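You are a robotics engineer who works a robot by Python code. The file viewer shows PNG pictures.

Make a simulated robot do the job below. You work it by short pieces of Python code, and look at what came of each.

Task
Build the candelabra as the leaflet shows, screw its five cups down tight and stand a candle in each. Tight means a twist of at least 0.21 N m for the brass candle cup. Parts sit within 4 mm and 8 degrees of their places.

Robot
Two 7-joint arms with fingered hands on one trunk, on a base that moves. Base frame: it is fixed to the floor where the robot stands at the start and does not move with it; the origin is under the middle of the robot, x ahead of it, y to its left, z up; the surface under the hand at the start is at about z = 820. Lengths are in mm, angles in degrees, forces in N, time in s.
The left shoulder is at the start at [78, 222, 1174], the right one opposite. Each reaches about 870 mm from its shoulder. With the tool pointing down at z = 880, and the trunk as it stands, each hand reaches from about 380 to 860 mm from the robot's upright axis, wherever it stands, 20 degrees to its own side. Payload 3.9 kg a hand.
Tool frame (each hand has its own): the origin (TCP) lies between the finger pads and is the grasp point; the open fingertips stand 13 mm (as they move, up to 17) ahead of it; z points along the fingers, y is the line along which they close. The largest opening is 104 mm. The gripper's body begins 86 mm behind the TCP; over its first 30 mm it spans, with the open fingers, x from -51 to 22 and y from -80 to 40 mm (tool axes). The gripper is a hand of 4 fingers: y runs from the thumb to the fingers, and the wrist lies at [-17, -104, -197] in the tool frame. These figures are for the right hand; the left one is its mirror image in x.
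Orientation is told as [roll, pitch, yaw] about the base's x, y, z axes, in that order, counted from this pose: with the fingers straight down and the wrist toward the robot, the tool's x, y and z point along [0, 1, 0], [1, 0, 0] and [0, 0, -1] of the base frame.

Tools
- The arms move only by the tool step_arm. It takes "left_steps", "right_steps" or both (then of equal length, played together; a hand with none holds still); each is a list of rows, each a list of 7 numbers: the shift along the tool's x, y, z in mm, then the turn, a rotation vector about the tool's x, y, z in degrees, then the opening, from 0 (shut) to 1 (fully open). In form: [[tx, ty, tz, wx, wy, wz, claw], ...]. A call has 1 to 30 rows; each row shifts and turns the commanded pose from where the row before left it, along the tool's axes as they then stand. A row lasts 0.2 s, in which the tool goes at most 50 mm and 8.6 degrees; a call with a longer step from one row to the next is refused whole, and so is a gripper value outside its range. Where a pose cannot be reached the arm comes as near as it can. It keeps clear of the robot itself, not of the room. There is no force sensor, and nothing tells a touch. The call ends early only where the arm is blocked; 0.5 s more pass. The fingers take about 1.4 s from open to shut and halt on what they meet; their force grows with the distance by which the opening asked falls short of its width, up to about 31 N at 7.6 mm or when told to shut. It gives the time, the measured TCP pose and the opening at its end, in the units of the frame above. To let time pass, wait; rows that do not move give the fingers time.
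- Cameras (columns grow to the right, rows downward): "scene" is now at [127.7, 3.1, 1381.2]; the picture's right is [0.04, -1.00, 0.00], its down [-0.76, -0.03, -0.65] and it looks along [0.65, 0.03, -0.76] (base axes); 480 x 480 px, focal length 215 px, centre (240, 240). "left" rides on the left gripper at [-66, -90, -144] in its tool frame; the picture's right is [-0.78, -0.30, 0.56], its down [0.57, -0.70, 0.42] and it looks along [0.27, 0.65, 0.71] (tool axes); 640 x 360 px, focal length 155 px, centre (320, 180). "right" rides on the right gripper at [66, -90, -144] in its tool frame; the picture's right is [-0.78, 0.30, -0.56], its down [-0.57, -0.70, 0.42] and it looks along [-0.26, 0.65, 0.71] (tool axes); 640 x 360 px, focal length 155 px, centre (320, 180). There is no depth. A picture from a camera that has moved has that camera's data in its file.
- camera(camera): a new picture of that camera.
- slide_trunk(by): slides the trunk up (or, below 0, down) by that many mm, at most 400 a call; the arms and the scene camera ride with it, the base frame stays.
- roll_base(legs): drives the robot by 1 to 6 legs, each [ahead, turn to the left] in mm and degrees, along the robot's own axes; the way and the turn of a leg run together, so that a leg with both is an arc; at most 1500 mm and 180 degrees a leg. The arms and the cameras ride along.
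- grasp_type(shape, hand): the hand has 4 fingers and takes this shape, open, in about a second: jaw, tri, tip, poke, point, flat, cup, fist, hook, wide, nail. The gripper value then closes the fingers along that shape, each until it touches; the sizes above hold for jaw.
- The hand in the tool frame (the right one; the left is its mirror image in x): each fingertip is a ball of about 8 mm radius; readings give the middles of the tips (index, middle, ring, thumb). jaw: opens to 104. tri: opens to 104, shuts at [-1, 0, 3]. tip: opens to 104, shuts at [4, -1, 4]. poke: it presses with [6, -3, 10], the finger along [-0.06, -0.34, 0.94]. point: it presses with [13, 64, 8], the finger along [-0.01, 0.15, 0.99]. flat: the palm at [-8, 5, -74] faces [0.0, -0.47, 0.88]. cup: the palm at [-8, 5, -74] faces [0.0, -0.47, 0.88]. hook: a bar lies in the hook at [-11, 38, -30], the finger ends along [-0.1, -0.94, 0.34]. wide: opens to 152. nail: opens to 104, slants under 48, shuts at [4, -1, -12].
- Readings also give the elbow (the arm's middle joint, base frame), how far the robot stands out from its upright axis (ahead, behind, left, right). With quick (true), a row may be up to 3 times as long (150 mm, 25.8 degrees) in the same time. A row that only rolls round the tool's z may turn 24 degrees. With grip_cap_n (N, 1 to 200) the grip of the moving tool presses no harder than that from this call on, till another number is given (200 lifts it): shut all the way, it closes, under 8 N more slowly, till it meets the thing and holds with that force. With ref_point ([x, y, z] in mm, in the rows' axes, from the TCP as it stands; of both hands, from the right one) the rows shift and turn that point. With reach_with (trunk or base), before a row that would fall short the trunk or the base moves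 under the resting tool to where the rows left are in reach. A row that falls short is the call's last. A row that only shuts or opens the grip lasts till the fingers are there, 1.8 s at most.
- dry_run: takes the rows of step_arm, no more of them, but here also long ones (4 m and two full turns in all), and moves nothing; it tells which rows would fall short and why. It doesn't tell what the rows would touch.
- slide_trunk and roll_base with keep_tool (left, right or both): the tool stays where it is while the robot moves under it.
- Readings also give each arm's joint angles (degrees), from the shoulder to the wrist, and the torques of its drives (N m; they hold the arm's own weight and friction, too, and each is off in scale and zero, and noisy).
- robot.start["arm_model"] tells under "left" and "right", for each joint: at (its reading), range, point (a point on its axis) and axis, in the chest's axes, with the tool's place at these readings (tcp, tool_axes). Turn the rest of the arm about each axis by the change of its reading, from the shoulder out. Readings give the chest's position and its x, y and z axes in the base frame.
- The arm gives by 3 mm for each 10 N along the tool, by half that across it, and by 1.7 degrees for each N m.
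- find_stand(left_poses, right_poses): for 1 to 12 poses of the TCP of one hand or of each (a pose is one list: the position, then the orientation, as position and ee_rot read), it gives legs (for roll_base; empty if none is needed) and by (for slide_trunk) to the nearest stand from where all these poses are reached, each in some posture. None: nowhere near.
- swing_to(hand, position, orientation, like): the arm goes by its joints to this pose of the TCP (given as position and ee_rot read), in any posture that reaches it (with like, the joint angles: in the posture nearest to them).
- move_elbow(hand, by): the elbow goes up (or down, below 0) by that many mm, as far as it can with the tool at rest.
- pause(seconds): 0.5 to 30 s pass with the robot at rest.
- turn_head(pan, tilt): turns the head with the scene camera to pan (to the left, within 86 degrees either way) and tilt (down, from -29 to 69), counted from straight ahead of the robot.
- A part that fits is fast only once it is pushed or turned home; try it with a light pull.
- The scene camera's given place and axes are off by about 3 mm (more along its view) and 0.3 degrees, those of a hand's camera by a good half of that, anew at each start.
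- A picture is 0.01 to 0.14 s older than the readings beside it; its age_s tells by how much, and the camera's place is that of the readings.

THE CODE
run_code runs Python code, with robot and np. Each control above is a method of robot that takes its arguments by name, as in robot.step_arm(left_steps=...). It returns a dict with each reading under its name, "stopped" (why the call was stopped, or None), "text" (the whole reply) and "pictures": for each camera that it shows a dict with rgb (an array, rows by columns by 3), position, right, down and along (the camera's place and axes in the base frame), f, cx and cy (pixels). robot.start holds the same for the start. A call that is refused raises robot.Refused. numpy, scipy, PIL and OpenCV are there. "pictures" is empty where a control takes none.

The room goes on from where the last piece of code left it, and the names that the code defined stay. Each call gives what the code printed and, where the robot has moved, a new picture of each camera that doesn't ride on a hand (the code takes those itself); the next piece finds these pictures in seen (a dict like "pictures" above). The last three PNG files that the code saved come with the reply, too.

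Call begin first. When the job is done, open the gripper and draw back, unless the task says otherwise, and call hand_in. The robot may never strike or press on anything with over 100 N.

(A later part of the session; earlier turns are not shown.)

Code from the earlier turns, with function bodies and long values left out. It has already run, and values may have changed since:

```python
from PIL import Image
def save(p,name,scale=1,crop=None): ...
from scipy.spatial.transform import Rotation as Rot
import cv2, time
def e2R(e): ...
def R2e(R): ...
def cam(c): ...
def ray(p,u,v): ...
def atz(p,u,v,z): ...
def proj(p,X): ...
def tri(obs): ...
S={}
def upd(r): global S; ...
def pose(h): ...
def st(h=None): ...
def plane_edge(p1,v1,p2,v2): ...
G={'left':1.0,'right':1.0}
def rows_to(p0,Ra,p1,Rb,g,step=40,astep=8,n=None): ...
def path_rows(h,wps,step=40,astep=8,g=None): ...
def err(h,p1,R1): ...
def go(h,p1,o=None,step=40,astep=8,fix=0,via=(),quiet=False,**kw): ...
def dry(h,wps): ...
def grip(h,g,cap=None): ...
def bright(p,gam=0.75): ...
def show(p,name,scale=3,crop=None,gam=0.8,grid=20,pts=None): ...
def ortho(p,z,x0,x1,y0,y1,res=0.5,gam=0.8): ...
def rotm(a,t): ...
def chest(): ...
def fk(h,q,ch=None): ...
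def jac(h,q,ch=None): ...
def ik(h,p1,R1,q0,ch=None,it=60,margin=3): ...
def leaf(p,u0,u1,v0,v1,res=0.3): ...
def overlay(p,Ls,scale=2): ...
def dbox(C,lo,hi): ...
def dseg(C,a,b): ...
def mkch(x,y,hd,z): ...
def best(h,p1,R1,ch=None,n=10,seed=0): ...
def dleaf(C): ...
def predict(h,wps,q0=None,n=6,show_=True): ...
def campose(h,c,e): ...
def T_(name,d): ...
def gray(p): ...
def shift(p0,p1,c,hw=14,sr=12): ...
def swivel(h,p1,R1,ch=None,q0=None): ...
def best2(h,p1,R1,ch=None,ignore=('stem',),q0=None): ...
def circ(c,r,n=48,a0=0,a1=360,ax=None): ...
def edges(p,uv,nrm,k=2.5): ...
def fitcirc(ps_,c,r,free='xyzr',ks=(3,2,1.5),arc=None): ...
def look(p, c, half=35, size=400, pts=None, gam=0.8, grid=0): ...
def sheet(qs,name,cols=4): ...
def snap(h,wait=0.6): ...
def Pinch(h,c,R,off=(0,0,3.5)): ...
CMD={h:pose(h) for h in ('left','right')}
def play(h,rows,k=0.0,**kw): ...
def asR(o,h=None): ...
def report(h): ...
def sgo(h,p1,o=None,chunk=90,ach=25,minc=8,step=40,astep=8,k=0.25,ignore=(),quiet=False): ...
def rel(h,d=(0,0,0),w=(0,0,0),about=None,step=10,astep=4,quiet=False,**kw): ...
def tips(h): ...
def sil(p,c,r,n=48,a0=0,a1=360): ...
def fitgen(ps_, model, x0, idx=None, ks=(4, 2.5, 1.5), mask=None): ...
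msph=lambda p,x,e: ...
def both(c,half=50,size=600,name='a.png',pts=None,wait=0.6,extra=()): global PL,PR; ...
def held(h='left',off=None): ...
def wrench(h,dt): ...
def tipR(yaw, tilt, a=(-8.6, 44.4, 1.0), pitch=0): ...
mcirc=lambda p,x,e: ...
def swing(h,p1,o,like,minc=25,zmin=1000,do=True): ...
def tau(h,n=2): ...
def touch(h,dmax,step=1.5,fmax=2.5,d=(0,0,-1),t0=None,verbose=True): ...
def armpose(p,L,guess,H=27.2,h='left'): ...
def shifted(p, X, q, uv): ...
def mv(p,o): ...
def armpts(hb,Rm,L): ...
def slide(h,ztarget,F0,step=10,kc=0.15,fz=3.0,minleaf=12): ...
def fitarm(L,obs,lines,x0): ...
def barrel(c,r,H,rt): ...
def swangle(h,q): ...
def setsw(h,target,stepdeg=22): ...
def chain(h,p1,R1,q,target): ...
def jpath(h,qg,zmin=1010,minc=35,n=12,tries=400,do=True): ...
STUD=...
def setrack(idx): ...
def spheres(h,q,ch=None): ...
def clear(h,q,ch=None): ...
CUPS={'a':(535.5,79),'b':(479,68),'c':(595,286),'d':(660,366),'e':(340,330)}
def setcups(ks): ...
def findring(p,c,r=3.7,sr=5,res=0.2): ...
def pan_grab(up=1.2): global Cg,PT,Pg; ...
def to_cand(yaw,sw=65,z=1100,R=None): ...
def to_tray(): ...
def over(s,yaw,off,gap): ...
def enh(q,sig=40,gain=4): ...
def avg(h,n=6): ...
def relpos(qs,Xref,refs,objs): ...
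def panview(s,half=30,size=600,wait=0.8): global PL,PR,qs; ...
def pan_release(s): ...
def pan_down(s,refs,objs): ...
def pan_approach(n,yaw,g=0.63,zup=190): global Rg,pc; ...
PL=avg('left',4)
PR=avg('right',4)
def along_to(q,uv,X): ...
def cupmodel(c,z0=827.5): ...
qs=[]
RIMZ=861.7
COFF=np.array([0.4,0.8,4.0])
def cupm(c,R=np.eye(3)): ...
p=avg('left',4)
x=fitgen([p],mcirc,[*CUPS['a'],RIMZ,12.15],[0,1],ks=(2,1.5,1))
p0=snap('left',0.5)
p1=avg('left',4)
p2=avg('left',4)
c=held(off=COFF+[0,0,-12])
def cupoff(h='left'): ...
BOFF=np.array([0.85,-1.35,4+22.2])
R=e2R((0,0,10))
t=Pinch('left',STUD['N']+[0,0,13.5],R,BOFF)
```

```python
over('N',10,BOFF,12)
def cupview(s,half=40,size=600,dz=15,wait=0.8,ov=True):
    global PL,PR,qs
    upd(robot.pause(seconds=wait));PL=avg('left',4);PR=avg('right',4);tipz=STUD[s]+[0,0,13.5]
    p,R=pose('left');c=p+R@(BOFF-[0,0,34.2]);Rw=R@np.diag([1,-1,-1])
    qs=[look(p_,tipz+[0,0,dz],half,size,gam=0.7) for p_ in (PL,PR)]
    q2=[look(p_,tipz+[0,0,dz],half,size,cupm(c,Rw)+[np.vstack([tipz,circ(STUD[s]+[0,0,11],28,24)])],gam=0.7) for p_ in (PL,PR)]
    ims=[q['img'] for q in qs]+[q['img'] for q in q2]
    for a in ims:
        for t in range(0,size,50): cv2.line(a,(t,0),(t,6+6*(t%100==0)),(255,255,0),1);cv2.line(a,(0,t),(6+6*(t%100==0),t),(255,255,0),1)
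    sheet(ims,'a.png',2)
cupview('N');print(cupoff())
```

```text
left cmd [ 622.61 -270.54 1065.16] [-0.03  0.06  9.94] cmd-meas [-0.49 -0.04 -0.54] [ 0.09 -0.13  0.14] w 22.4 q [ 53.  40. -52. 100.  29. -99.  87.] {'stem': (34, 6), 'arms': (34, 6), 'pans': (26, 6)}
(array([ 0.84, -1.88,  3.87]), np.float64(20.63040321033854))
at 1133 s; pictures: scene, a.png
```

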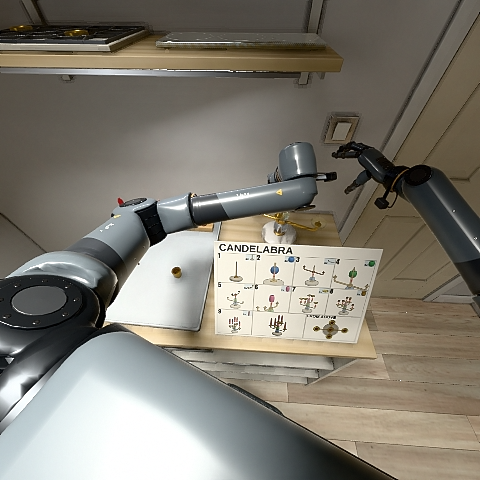

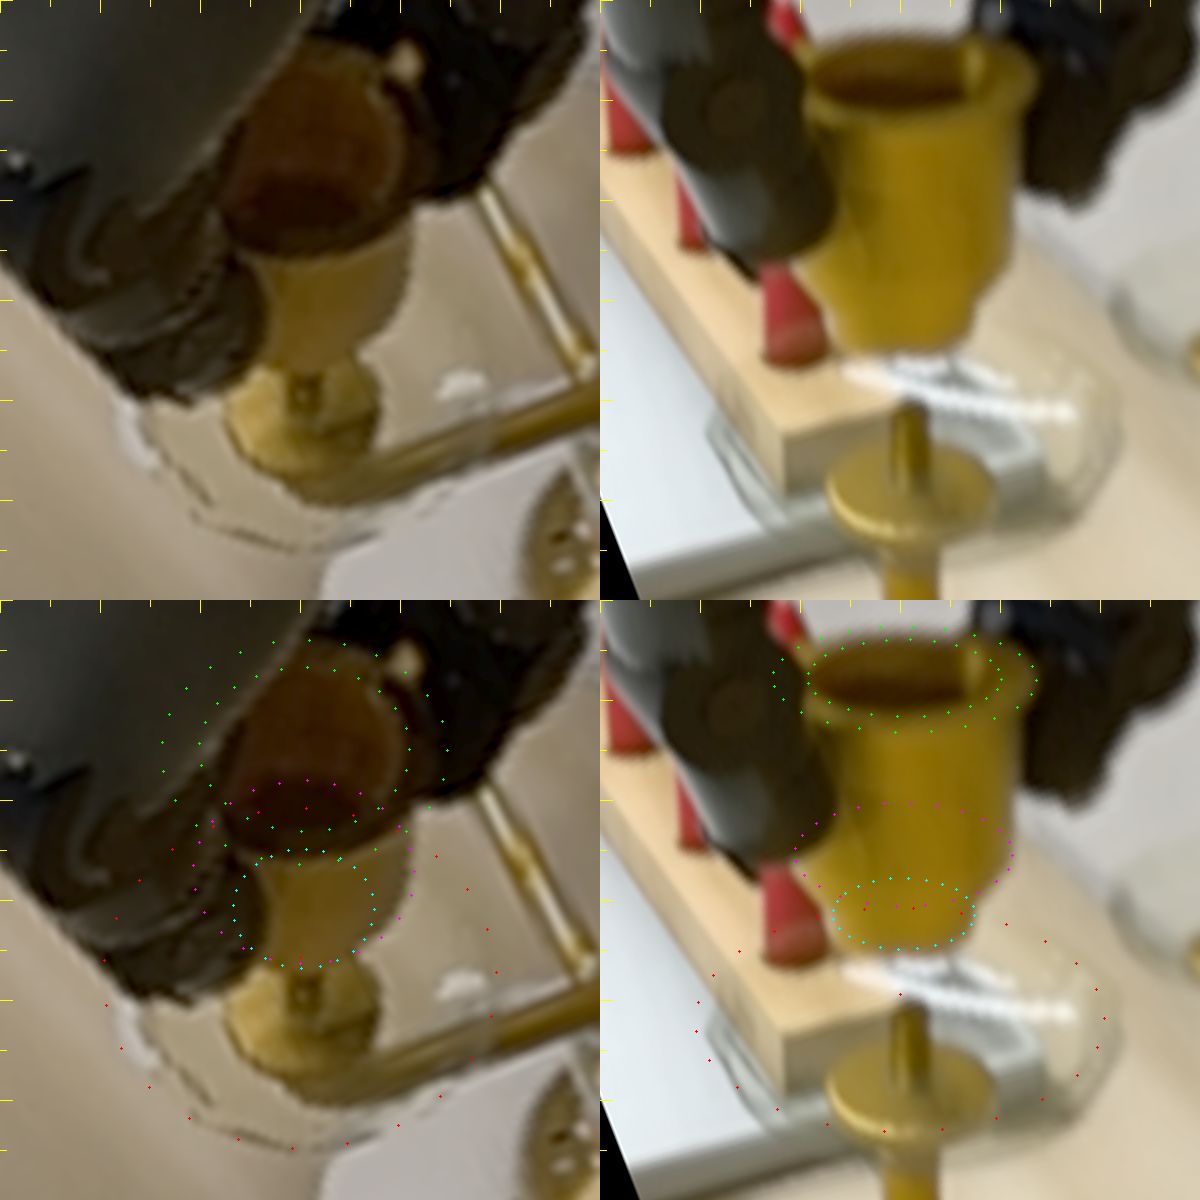

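```python
def turn(deg,dz=0,astep=6,off=None,quiet=True,chunk=30,minc=0,ignore=('pans','arms','placed')):
    # turn about the vertical through the cup axis, clearance-checked in chunks
    h='left';off=BOFF if off is None else off;n=max(1,int(np.ceil(abs(deg)/chunk)))
    for i in range(n):
        p,R=CMD[h];c=p+R@off;Q=Rot.from_euler('z',deg/n,degrees=True).as_matrix();R1=Q@R;p1=c+[0,0,dz/n]-R1@off
        q,ok=ik(h,p1,R1,np.array(S[h+'_joint angles'],float),margin=0.5);cl=clear(h,q);bad={k:v for k,v in cl.items() if v[0]<(minc if k=='stem' else 8) and k not in ignore}
        if bad or not ok: print('HALT',ok,bad,q.round(0));raise RuntimeError('halt')
        r=play(h,rows_to(p,R,p1,R1,G[h],10,astep))
        if r.get('stopped'): raise RuntimeError('short')
    if not quiet: report(h)
turn(-75,quiet=False);cupview('N')
```

```text
left cmd [ 620.93 -271.55 1065.16] [ -0.03   0.06 -65.06] cmd-meas [-0.87  1.05  0.36] [0.14 0.32 0.04] w 21.5 q [ 51.  54. -45. 101.  70. -62.   6.] {'stem': (34, 6), 'arms': (34, 6), 'pans': (25, 6)}
at 1138 s; pictures: scene, a.png
```

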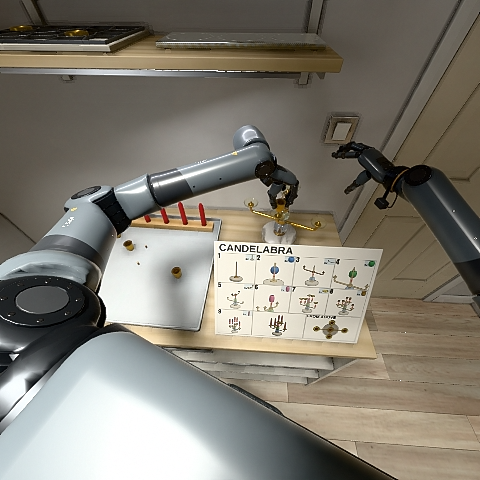

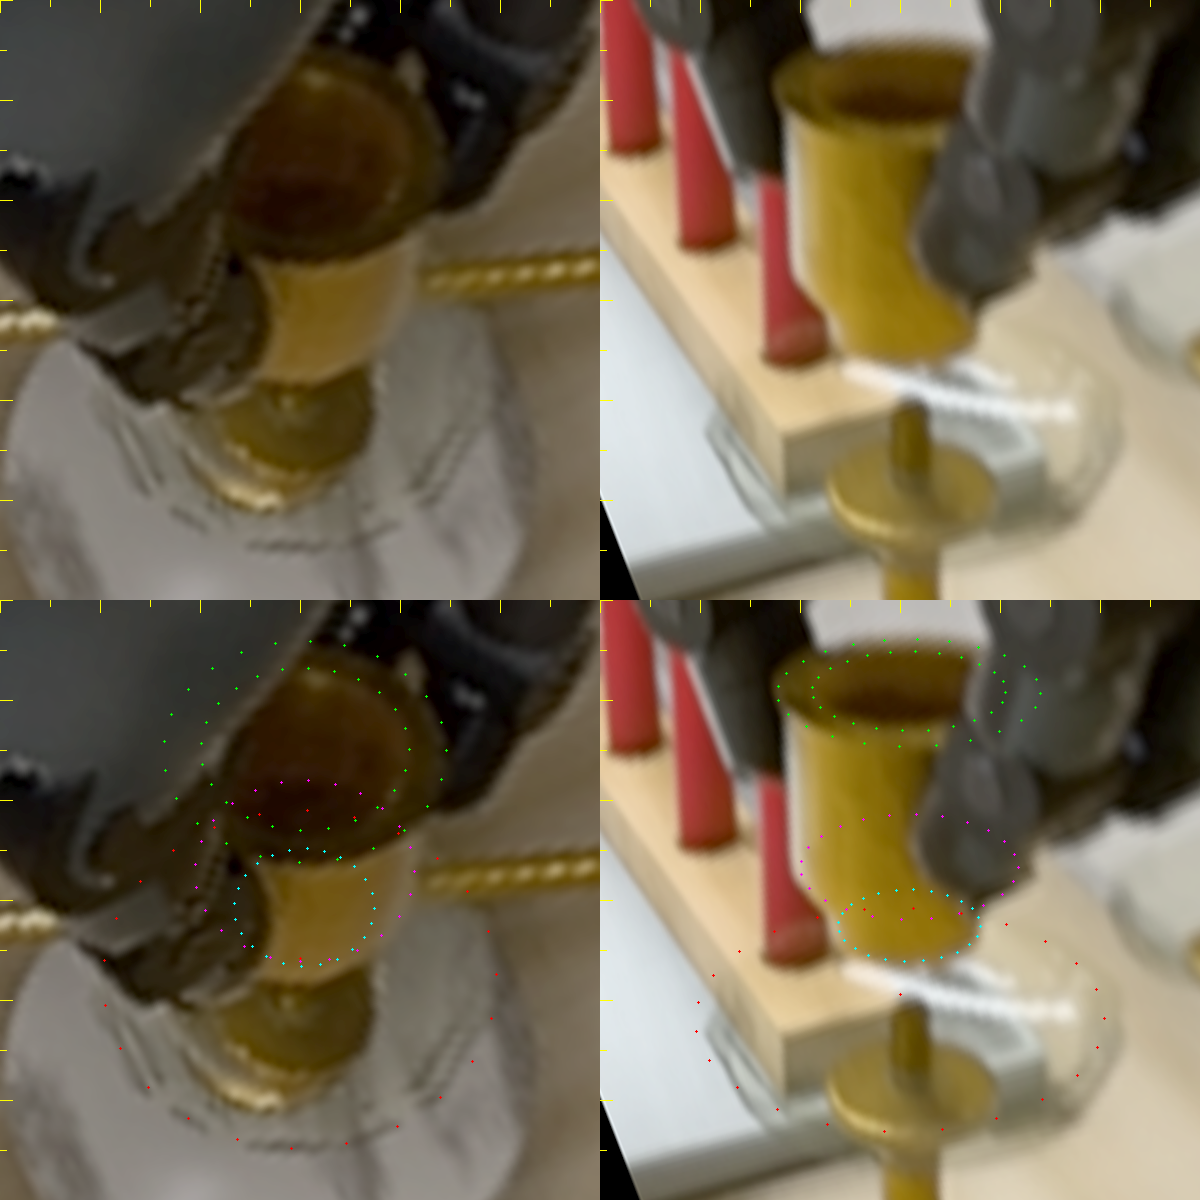

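```python
turn(80);rel('left',(1.0,0.5,-8),step=4)
zt=STUD['N'][2]+13.5+BOFF[2];print('TCP z when cup bottom at stud tip',zt)
hit,t0=touch('left',14,step=1.0,fmax=2.5)
print(hit,S['left_fingertips']);cupview('N',dz=8)
```

```text
left cmd [ 623.65 -269.91 1057.16] [-0.03  0.06 14.94] cmd-meas [ 0.65 -0.11  0.36] [-0.09 -0.17  0.04] w 21.5 q [  54.   38.  -53.   98.   28. -102.   91.] {'stem': (33, 6), 'arms': (27, 6), 'pans': (19, 6)}
TCP z when cup bottom at stud tip 1052.925461507529
  z 1056.2 1055.6 F [-0.09  0.    0.17]
  z 1055.2 1055.1 F [0.03 0.11 0.11]
  z 1054.2 1054.3 F [ 0.15 -0.03  0.25]
  z 1053.2 1052.0 F [-0.02 -0.06  0.18]
  z 1052.2 1052.0 F [ 0.02 -0.05  0.13]
  z 1051.2 1050.2 F [ 0.46 -0.05  0.1 ]
  z 1050.2 1050.1 F [ 0.25 -0.02 -0.01]
  z 1049.2 1048.7 F [ 0.5  -0.32 -0.42]
  z 1048.2 1047.8 F [-0.39  0.27  0.63]
  z 1047.2 1046.9 F [-0.07 -0.32  1.08]
  z 1046.2 1046.4 F [-0.52  0.29  2.58]
True [[-7.7, 16.9, 3.7], [10.4, 16.4, 5.0], [30.4, -4.7, -65.1], [-0.2, -22.2, 3.2]]
at 1162 s; pictures: scene, a.png
```

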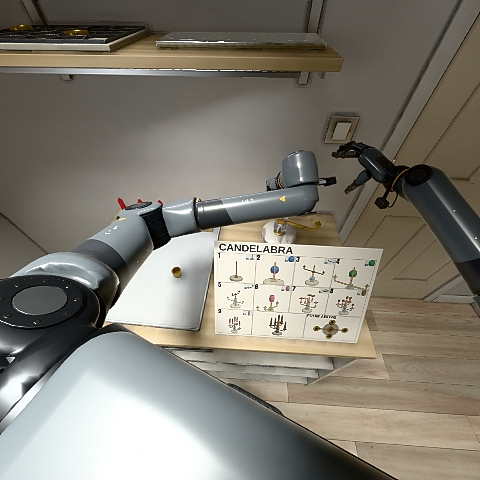

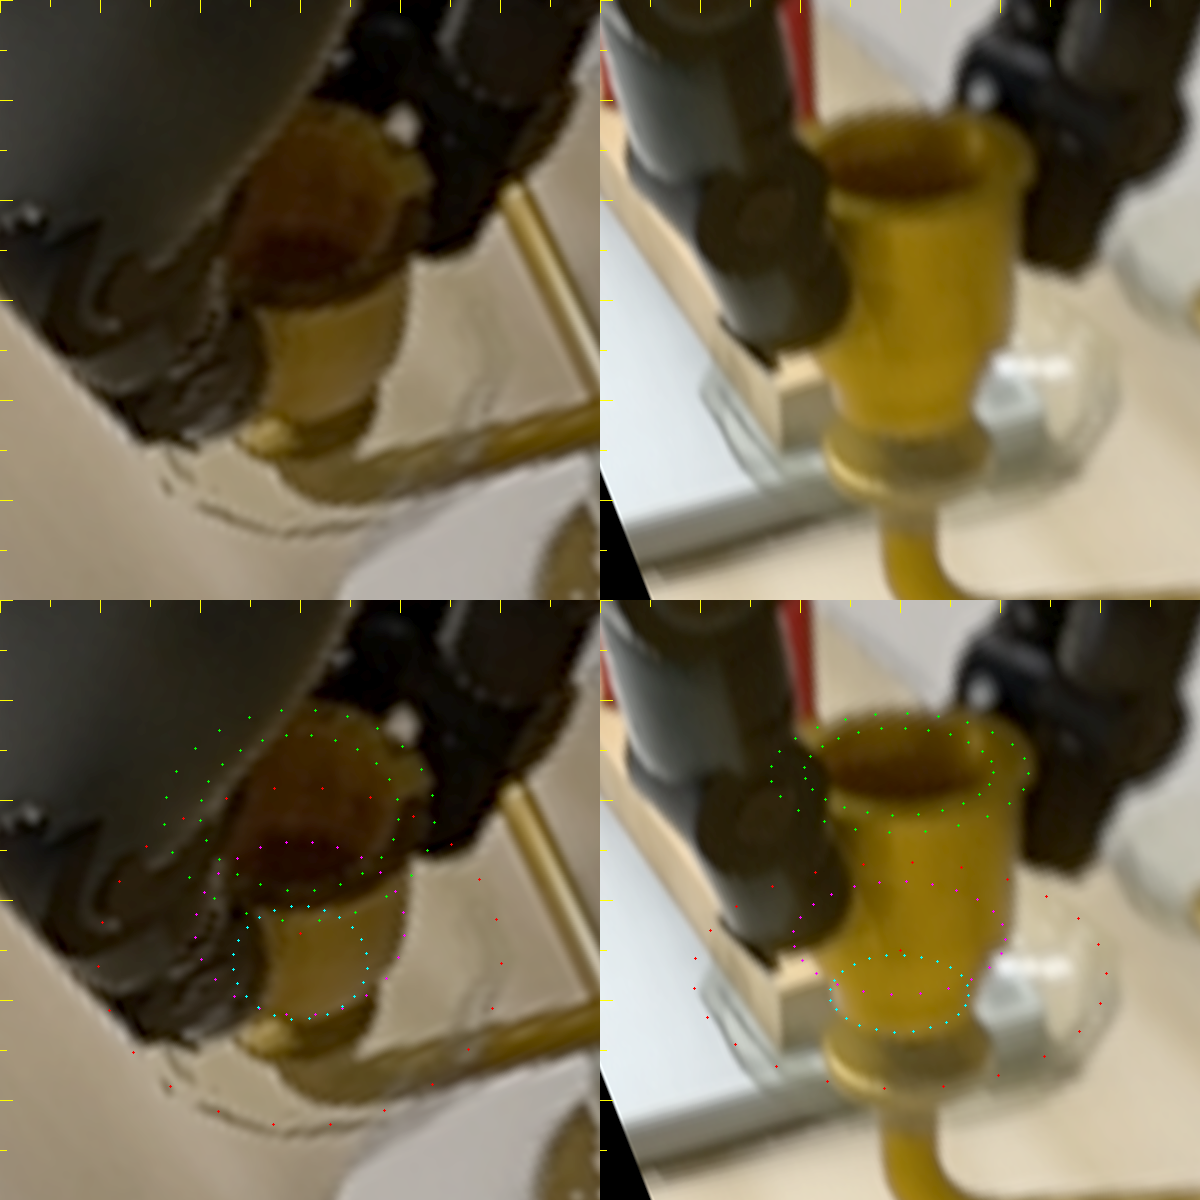

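```python
LOG=[]
def rec(tag,wait=0.5):
    if wait: upd(robot.pause(seconds=wait))
    p,R=pose('left');d=dict(tag=tag,t=S['time'],yaw=R2e(CMD['left'][1])[2],cmd=CMD['left'][0].copy(),p=p,R=R,q=np.array(S['left_joint angles'],float),tau=np.array(S['left_joint torques'],float),tips=np.array(S['left_fingertips']),w=S['left_grip_width'])
    LOG.append(d);return d
def stroke(deg,tag,dz=0,n=6,pr=True):
    out=[rec(tag)]
    for i in range(n):
        turn(deg/n,dz/n,astep=5);out.append(rec(tag))
    if pr:
        for d in out: print(round(d['yaw']),'z',d['cmd'][2].round(1),d['p'][2],'dyaw',round(R2e(d['R'])[2]-d['yaw'],2),d['tau'].round(2).tolist(),d['tips'][[0,1,3]].tolist())
    return out
s1=stroke(-90,'N1',dz=-0.3)
cupview('N',dz=8)
```

```text
15 z 1046.2 1046.3 dyaw -0.04 [17.48, 3.85, 8.78, 3.4, -1.21, 0.12, 0.04] [[-7.7, 16.9, 3.7], [10.4, 16.4, 5.0], [-0.2, -22.2, 3.2]]
0 z 1046.1 1046.4 dyaw 0.16 [17.38, 3.38, 9.19, 4.0, -1.1, 0.17, 0.0] [[-7.7, 16.9, 3.7], [10.4, 16.4, 5.0], [-0.3, -21.5, 3.3]]
-15 z 1046.1 1047.0 dyaw 0.36 [16.32, 4.77, 9.15, 3.49, -1.16, 0.49, 0.03] [[-7.7, 16.9, 3.7], [10.4, 16.4, 5.0], [-0.3, -21.5, 3.3]]
-30 z 1046.0 1047.0 dyaw 0.16 [16.32, 4.77, 10.0, 3.19, -1.08, 0.42, 0.01] [[-7.7, 16.9, 3.7], [10.4, 16.4, 5.0], [0.4, -21.8, 2.8]]
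-45 z 1046.0 1046.9 dyaw 0.26 [16.52, 4.95, 10.05, 3.14, -1.02, 0.52, -0.01] [[-7.7, 16.9, 3.7], [10.4, 16.4, 5.0], [0.4, -21.8, 2.8]]
-60 z 1045.9 1047.2 dyaw 0.06 [17.03, 5.9, 10.11, 2.85, -0.92, 0.59, -0.02] [[-7.7, 16.9, 3.7], [10.4, 16.4, 5.0], [0.4, -21.8, 2.8]]
-75 z 1045.9 1046.1 dyaw 0.06 [17.55, 5.72, 10.23, 2.83, -0.72, 0.7, 0.04] [[-7.7, 16.9, 3.7], [10.4, 16.4, 5.0], [0.4, -21.8, 2.8]]
at 1172 s; pictures: scene, a.png
```

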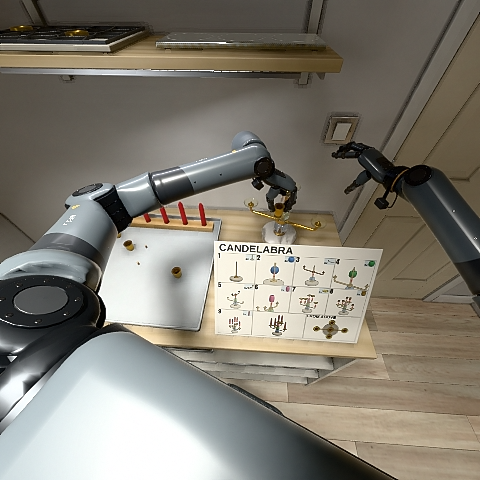

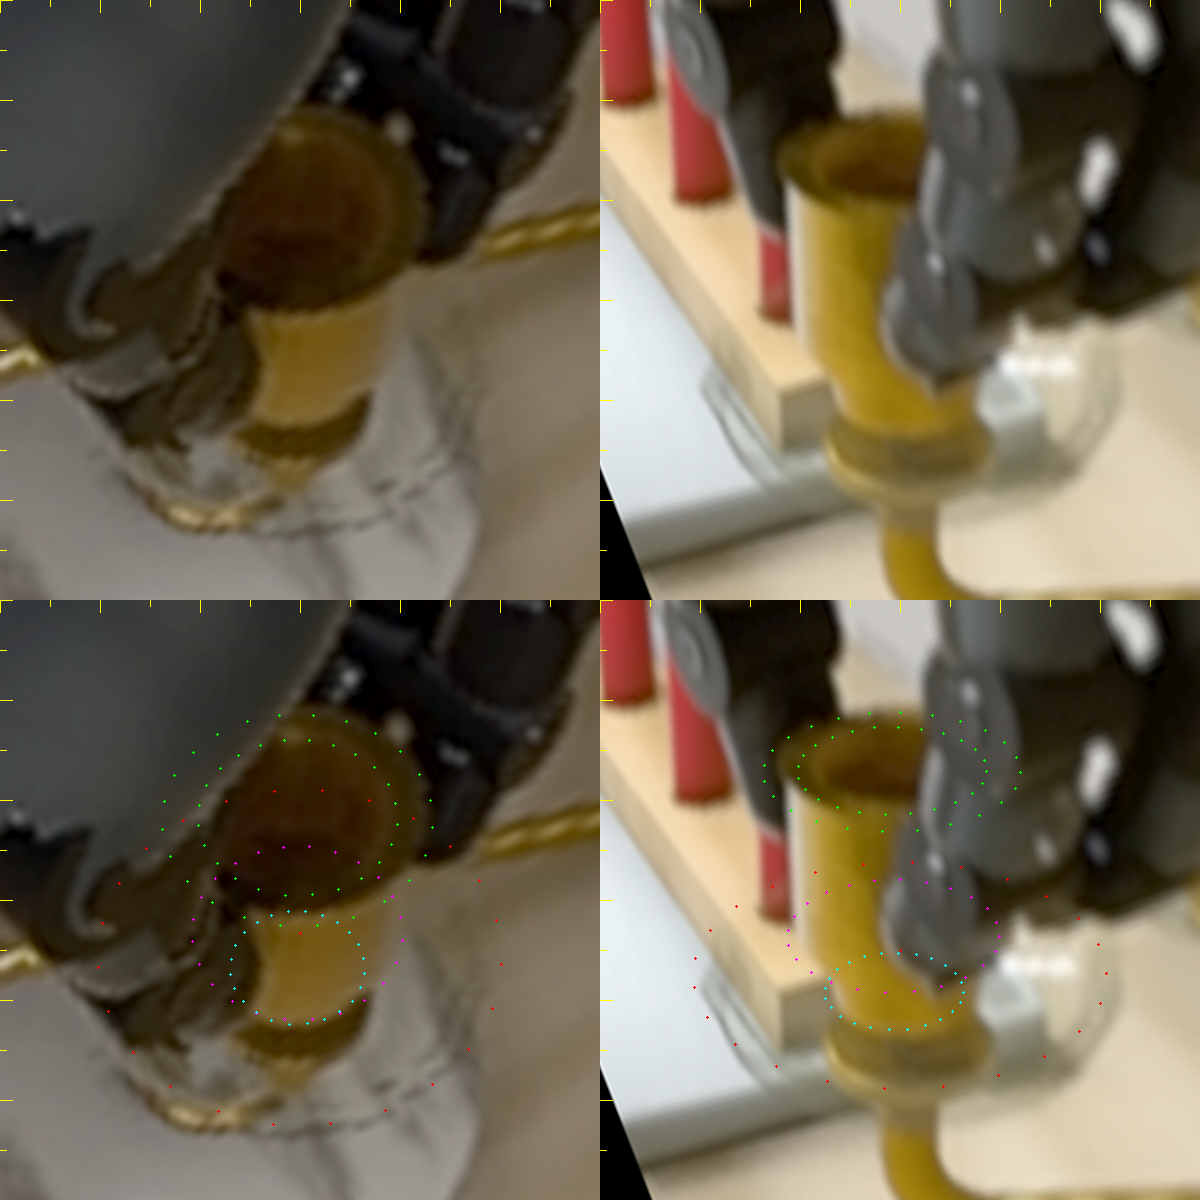

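```python
grip('left',0.44)
upd(robot.pause(seconds=0.5));pa=avg('right',4)
turn(90,astep=8)
upd(robot.pause(seconds=0.6));pb=avg('right',6);pl=avg('left',4)
RP=[pb]
c=STUD['N']+[0,0,25]
sheet([look(pa,c,40,600,gam=0.7),look(pb,c,40,600,gam=0.7),look(pl,c,40,600,gam=0.7)],'a.png',3)
```

```text
left w 44.6 [[-10.4, 30.0, 3.4], [11.5, 29.8, 4.2], [29.7, -6.5, -55.3], [-0.5, -32.0, 2.9]]
at 1178 s; pictures: scene, a.png
```

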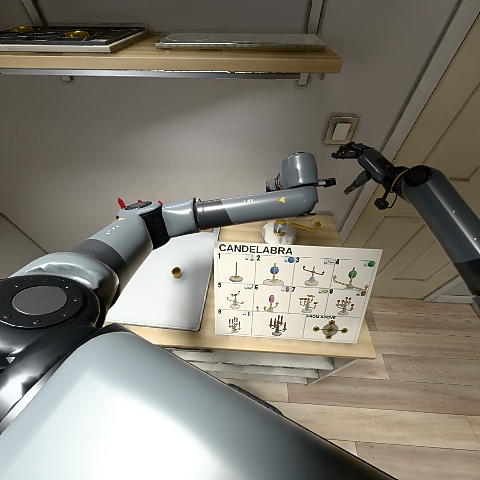

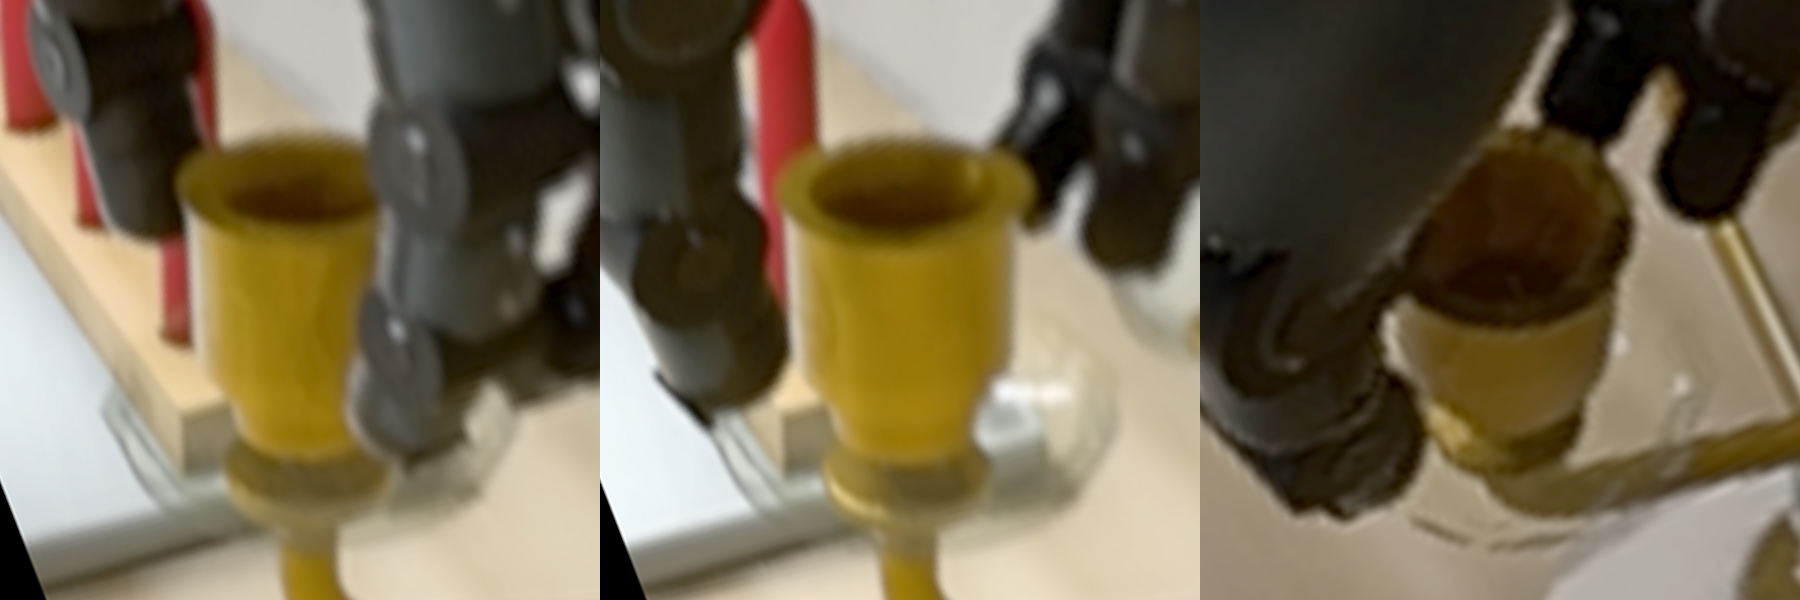

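```python
def rimz(p,s,z0):
    # sub-pixel height of the cup from the rim's inner/outer edge, in the eye camera
    x=fitgen([p],mcirc,[*STUD[s][:2]+RDX,z0,12.15],[0,2],ks=(1.5,1,1));return x
def shiftz(p0,p1,c,half=12,box=None):
    a=look(p0,c,half,120,gam=1)['rgb'].astype(np.float32).mean(2);b=look(p1,c,half,120,gam=1)['rgb'].astype(np.float32).mean(2)
    W=np.eye(2,3,dtype=np.float32)
    cc,W=cv2.findTransformECC(a,b,W,cv2.MOTION_TRANSLATION,(cv2.TERM_CRITERIA_EPS|cv2.TERM_CRITERIA_COUNT,100,1e-6),None,5)
    d=c-p0['position'];el=np.arcsin(-d[2]/np.linalg.norm(d))
    return round(float(W[0,2]*half/60),2),round(float(W[1,2]*half/60/np.cos(el)),2),round(cc,3)
def cycle(s,tag,deg=90,cap=10,dz=-0.3,n=6,pr=True):
    grip('left',0.0,cap)
    out=stroke(-deg,tag,dz=dz,n=n,pr=pr)
    G['left']=0.44;play('left',[[0,0,0,0,0,0,0.44]]);turn(deg,astep=8)
    upd(robot.pause(seconds=0.6));RP.append(avg('right',6))
    print(tag,'shift (right, down) vs first',shiftz(RP[0],RP[-1],RC))
    return out
RC=STUD['N']+[1,-0.5,38]
s2=cycle('N','N2');s3=cycle('N','N3')
sheet([look(p,c,40,500,gam=0.7) for p in RP]+[look(RP[0],RC,12,500)],'a.png',4)
```

```text
left w 21.5 [[-7.7, 15.7, 4.2], [11.1, 17.2, 4.1], [29.8, -7.0, -56.3], [-0.4, -22.8, 3.0]]
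15 z 1045.9 1047.2 dyaw -0.04 [18.01, 3.63, 9.19, 3.9, -1.26, 0.0, -0.02] [[-7.7, 15.7, 4.2], [10.8, 15.5, 3.8], [-0.4, -22.8, 3.0]]
0 z 1045.8 1046.9 dyaw -0.04 [17.63, 3.41, 9.25, 3.89, -1.18, 0.16, -0.01] [[-7.7, 15.7, 4.2], [10.8, 15.5, 3.8], [-0.4, -22.8, 3.0]]
-15 z 1045.8 1047.0 dyaw 0.26 [17.36, 4.59, 9.77, 3.47, -1.24, 0.22, -0.02] [[-7.7, 15.7, 4.2], [10.9, 15.6, 3.5], [-0.4, -22.8, 3.0]]
-30 z 1045.7 1044.7 dyaw 0.26 [16.7, 4.63, 9.94, 3.05, -1.01, 0.33, 0.0] [[-7.7, 15.7, 4.2], [10.9, 15.6, 3.5], [-0.1, -21.7, 3.1]]
-45 z 1045.7 1044.7 dyaw 0.06 [16.75, 5.13, 9.6, 3.44, -0.74, 0.37, 0.02] [[-7.7, 15.7, 4.2], [10.9, 15.6, 3.5], [-0.1, -21.7, 3.1]]
-60 z 1045.6 1045.0 dyaw 0.26 [16.83, 5.55, 10.41, 3.23, -0.75, 0.56, 0.06] [[-7.7, 16.7, 3.5], [10.9, 15.6, 3.5], [-0.1, -21.7, 3.1]]
-75 z 1045.6 1045.7 dyaw 0.16 [17.55, 6.44, 10.69, 2.88, -0.73, 0.72, 0.03] [[-8.0, 16.0, 3.6], [10.8, 16.8, 3.8], [1.0, -21.7, 3.5]]
N2 shift (right, down) vs first (-0.24, -0.16, 0.992)
left w 20.9 [[-7.4, 17.2, 4.1], [11.1, 16.1, 3.7], [29.8, -7.2, -55.6], [-0.2, -23.9, 3.0]]
15 z 1045.6 1045.4 dyaw 0.06 [18.21, 4.05, 9.33, 3.43, -1.35, -0.04, 0.0] [[-7.4, 17.2, 4.1], [11.2, 15.1, 2.9], [-0.7, -22.7, 2.7]]
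0 z 1045.5 1045.3 dyaw 0.56 [17.66, 3.65, 9.71, 3.94, -1.22, 0.07, 0.01] [[-7.4, 17.2, 4.1], [11.2, 15.1, 2.9], [-0.7, -22.7, 2.7]]
-15 z 1045.5 1045.5 dyaw 0.06 [17.42, 3.97, 10.2, 3.96, -1.18, 0.21, -0.01] [[-7.4, 17.2, 4.1], [11.4, 15.6, 2.8], [-0.7, -22.7, 2.7]]
-30 z 1045.4 1046.1 dyaw -0.04 [17.74, 4.27, 10.22, 3.94, -1.0, 0.45, 0.01] [[-7.4, 17.2, 4.1], [11.1, 16.6, 4.4], [-0.7, -22.7, 2.7]]
-45 z 1045.4 1046.1 dyaw 0.16 [17.61, 4.7, 10.3, 3.75, -0.86, 0.49, 0.08] [[-7.4, 17.2, 4.1], [11.1, 16.6, 4.4], [0.2, -21.7, 2.9]]
-60 z 1045.3 1046.1 dyaw 0.26 [17.42, 5.3, 10.37, 3.85, -0.55, 0.43, 0.06] [[-7.4, 17.2, 4.1], [11.1, 16.6, 4.4], [0.2, -21.7, 2.9]]
-75 z 1045.3 1045.2 dyaw -0.04 [17.79, 5.98, 10.17, 3.46, -0.31, 0.26, 0.05] [[-7.4, 17.2, 4.1], [11.1, 16.6, 4.4], [0.2, -21.7, 2.9]]
N3 shift (right, down) vs first (-0.5, 1.12, 0.984)
at 1213 s; pictures: scene, a.png
```

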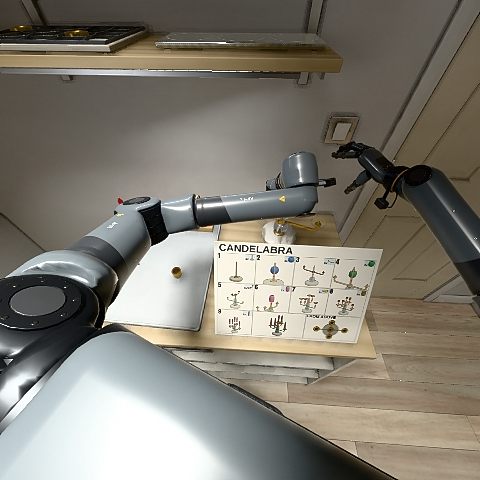

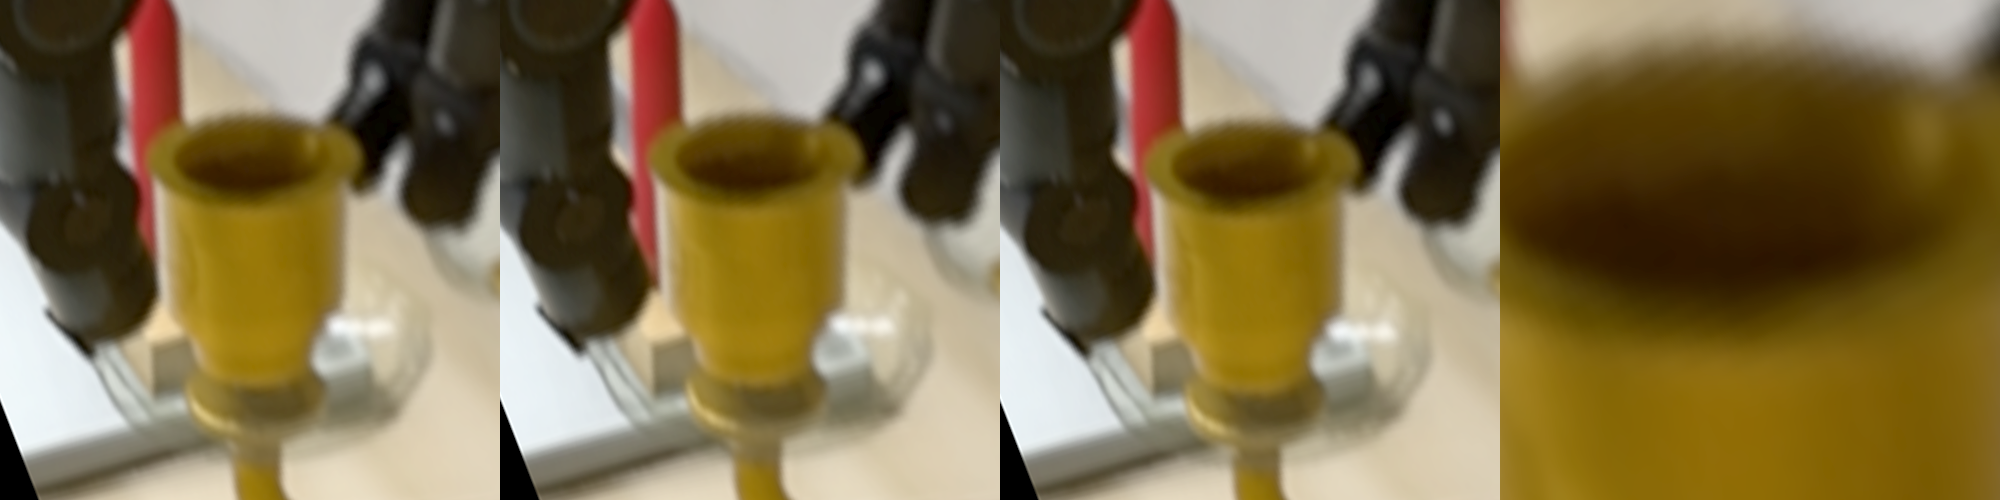

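```python
def same(p0,p1): q=dict(p0);q['rgb']=p1['rgb'];return q
def sink(p0,p1,s):
    p1=same(p0,p1)
    a=shiftz(p0,p1,STUD[s]+[1,-0.5,38],11);b=shiftz(p0,p1,STUD[s]+[1,-0.5,-16],10);f=shiftz(p0,p1,np.array([696.4,-301.6,880]),25)
    return dict(rim=a,disc=b,foot=f,sink=round(a[1]-b[1],2))
for p in RP[1:]: print(sink(RP[0],p,'N'))
sheet([look(same(RP[0],p),c,40,500,gam=0.7) for p in RP]+[look(RP[0],STUD['N']+[1,-0.5,-16],10,500)],'a.png',4)
```

```text
{'rim': (-0.34, -0.06, 0.988), 'disc': (0.02, -0.3, 0.998), 'foot': (0.04, 0.11, 0.997), 'sink': 0.24}
{'rim': (-0.53, 1.21, 0.991), 'disc': (0.01, 0.89, 0.992), 'foot': (0.11, 0.01, 0.997), 'sink': 0.32}
at 1213 s; pictures: a.png
```

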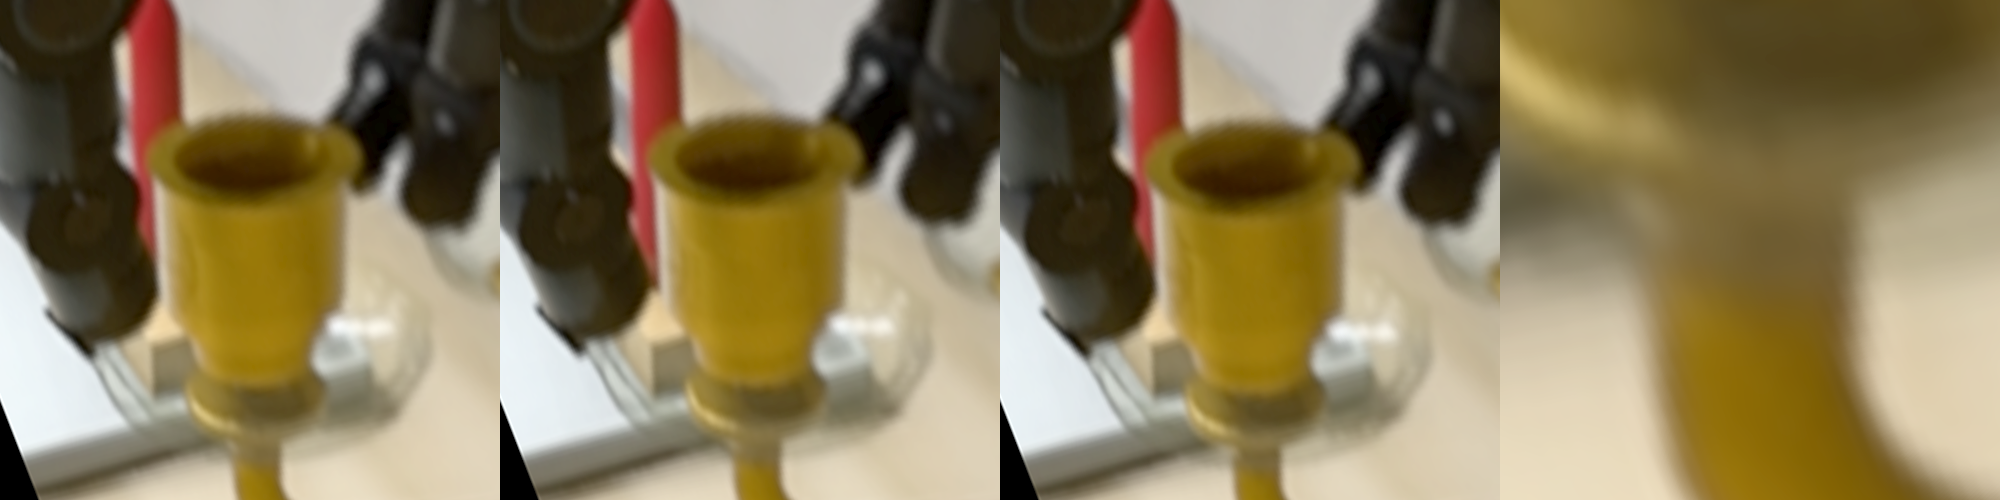

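```python
def cycle(s,tag,deg=90,cap=10,dz=-0.2,n=2,pr=False):
    G['left']=0.0;play('left',[[0,0,0,0,0,0,0.0]],grip_cap_n=cap)
    out=stroke(-deg,tag,dz=dz,n=n,pr=pr)
    G['left']=0.44;play('left',[[0,0,0,0,0,0,0.44]]);turn(deg,astep=8,chunk=46)
    upd(robot.pause(seconds=0.5));RP.append(avg('right',6))
    print(tag,'w',out[-1]['w'],'tau7',[round(d['tau'][6],2) for d in out],'end',out[-1]['tau'].round(2).tolist(),sink(RP[0],RP[-1],s))
    return out
for i in range(4,8):
    o=cycle('N','N%d'%i)
    if o[-1]['tau'][6]<-0.07: break
sheet([look(same(RP[0],p),c,40,500,gam=0.7) for p in (RP[0],RP[-1])],'a.png',2)
```

```text
N4 w 19.0 tau7 [np.float64(-0.01), np.float64(0.02), np.float64(0.09)] end [18.09, 5.88, 10.42, 3.62, -0.19, 0.19, 0.09] {'rim': (-1.9, 3.16, 0.938), 'disc': (0.11, 2.94, 0.976), 'foot': (0.27, 0.16, 0.993), 'sink': 0.22}
N5 w 19.2 tau7 [np.float64(0.02), np.float64(-0.01), np.float64(0.11)] end [17.18, 6.23, 10.04, 3.95, 0.04, -0.13, 0.11] {'rim': (-3.48, 5.18, 0.886), 'disc': (0.22, 5.55, 0.923), 'foot': (0.16, 0.1, 0.99), 'sink': -0.37}
N6 w 14.7 tau7 [np.float64(0.01), np.float64(-0.06), np.float64(0.04)] end [17.03, 5.87, 9.79, 3.54, -0.01, -0.16, 0.04] {'rim': (-4.13, 6.2, 0.853), 'disc': (0.45, 7.01, 0.905), 'foot': (0.1, 0.12, 0.992), 'sink': -0.81}
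N7 w 13.0 tau7 [np.float64(0.03), np.float64(-0.05), np.float64(0.03)] end [16.52, 6.76, 10.11, 2.86, -0.06, -0.25, 0.03] {'rim': (-4.51, 6.82, 0.855), 'disc': (0.15, 7.6, 0.9), 'foot': (-0.01, 0.01, 0.995), 'sink': -0.78}
at 1270 s; pictures: scene, a.png
```

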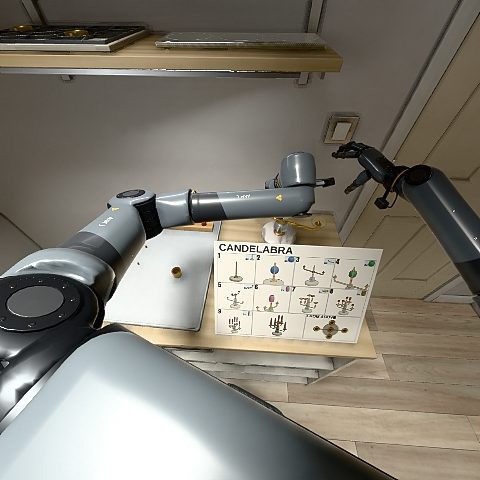

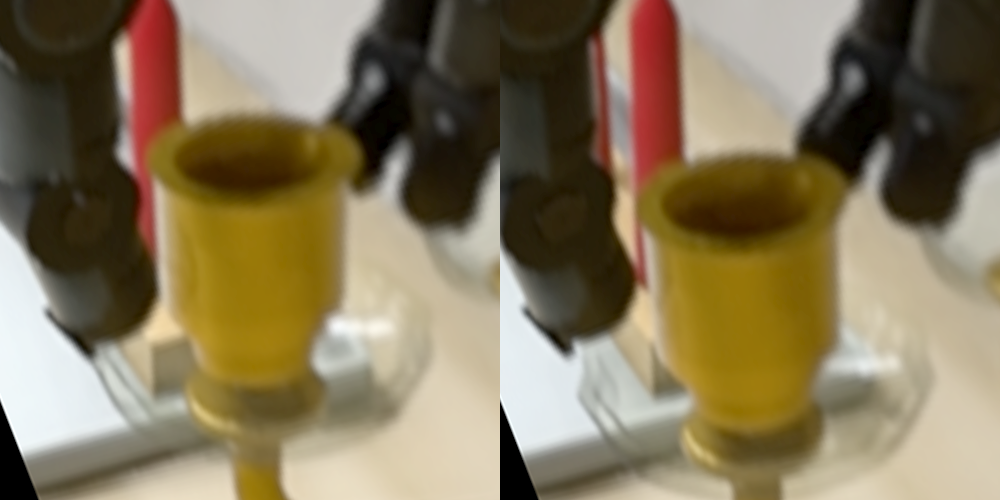

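```python
p0=RP[0];p1=same(RP[0],avg('right',6));pl=avg('left',4)
c2=np.array([690,-298,1000.])
sheet([look(p0,c2,110,800,gam=0.7),look(p1,c2,110,800,gam=0.7)],'a.png',2)
Image.fromarray(bright(pl,0.7)).resize((1280,720),Image.BICUBIC).save('b.png')
for d in LOG[-12:]: print(d['tag'],round(d['yaw']),d['cmd'].round(1),d['p'],d['w'],d['tips'][[0,1,3]].tolist())
```

```text
N4 15 [ 623.7 -269.9 1045.3] [ 622.8 -269.  1045.8] 23.3 [[-8.1, 16.8, 4.5], [11.5, 13.9, 3.6], [0.3, -23.8, 2.7]]
N4 -30 [ 622.9 -270.9 1045.2] [ 622.  -269.1 1045. ] 19.5 [[-7.8, 18.8, 4.1], [10.6, 15.1, 4.0], [0.0, -23.1, 4.2]]
N4 -75 [ 621.7 -271.  1045.1] [ 622.2 -270.5 1045.7] 19.0 [[-7.8, 18.8, 4.1], [10.6, 15.1, 4.0], [1.3, -22.0, 2.0]]
N5 15 [ 623.7 -269.9 1045.1] [ 622.7 -269.1 1046. ] 22.0 [[-8.3, 17.2, 3.3], [11.5, 12.9, 3.9], [-0.2, -25.2, 3.5]]
N5 -30 [ 622.9 -270.9 1045. ] [ 621.8 -270.5 1044.8] 19.2 [[-8.3, 18.4, 4.2], [10.6, 10.6, 3.2], [0.2, -22.4, 3.3]]
N5 -75 [ 621.7 -271.  1044.9] [ 622.9 -271.1 1044.9] 19.2 [[-8.3, 18.4, 4.2], [10.8, 12.0, 3.4], [0.2, -22.4, 3.3]]
N6 15 [ 623.7 -269.9 1044.9] [ 622.4 -266.6 1044.8] 17.9 [[-7.5, 15.4, 4.3], [11.1, 7.0, 3.0], [0.2, -25.5, 3.0]]
N6 -30 [ 622.9 -270.9 1044.8] [ 623.8 -269.7 1044.6] 16.3 [[-7.4, 16.9, 4.5], [11.7, 5.6, 3.0], [1.3, -21.7, 2.2]]
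N6 -75 [ 621.7 -271.  1044.7] [ 620.9 -269.8 1045.5] 14.7 [[-7.4, 16.9, 4.5], [11.2, 6.7, 3.7], [0.4, -21.7, 2.4]]
N7 15 [ 623.7 -269.9 1044.7] [ 620.9 -267.5 1045.6] 17.1 [[-8.2, 15.1, 3.8], [11.2, 5.0, 3.4], [-0.7, -27.2, 3.1]]
N7 -30 [ 622.9 -270.9 1044.6] [ 622.7 -270.1 1045.5] 12.3 [[-7.6, 16.3, 5.6], [10.4, 2.9, 2.5], [-0.1, -20.8, 2.3]]
N7 -75 [ 621.7 -271.  1044.5] [ 622.1 -269.4 1045.7] 13.0 [[-8.3, 17.3, 5.1], [10.4, 2.9, 2.5], [1.4, -21.1, 3.2]]
at 1270 s; pictures: a.png, b.png
```

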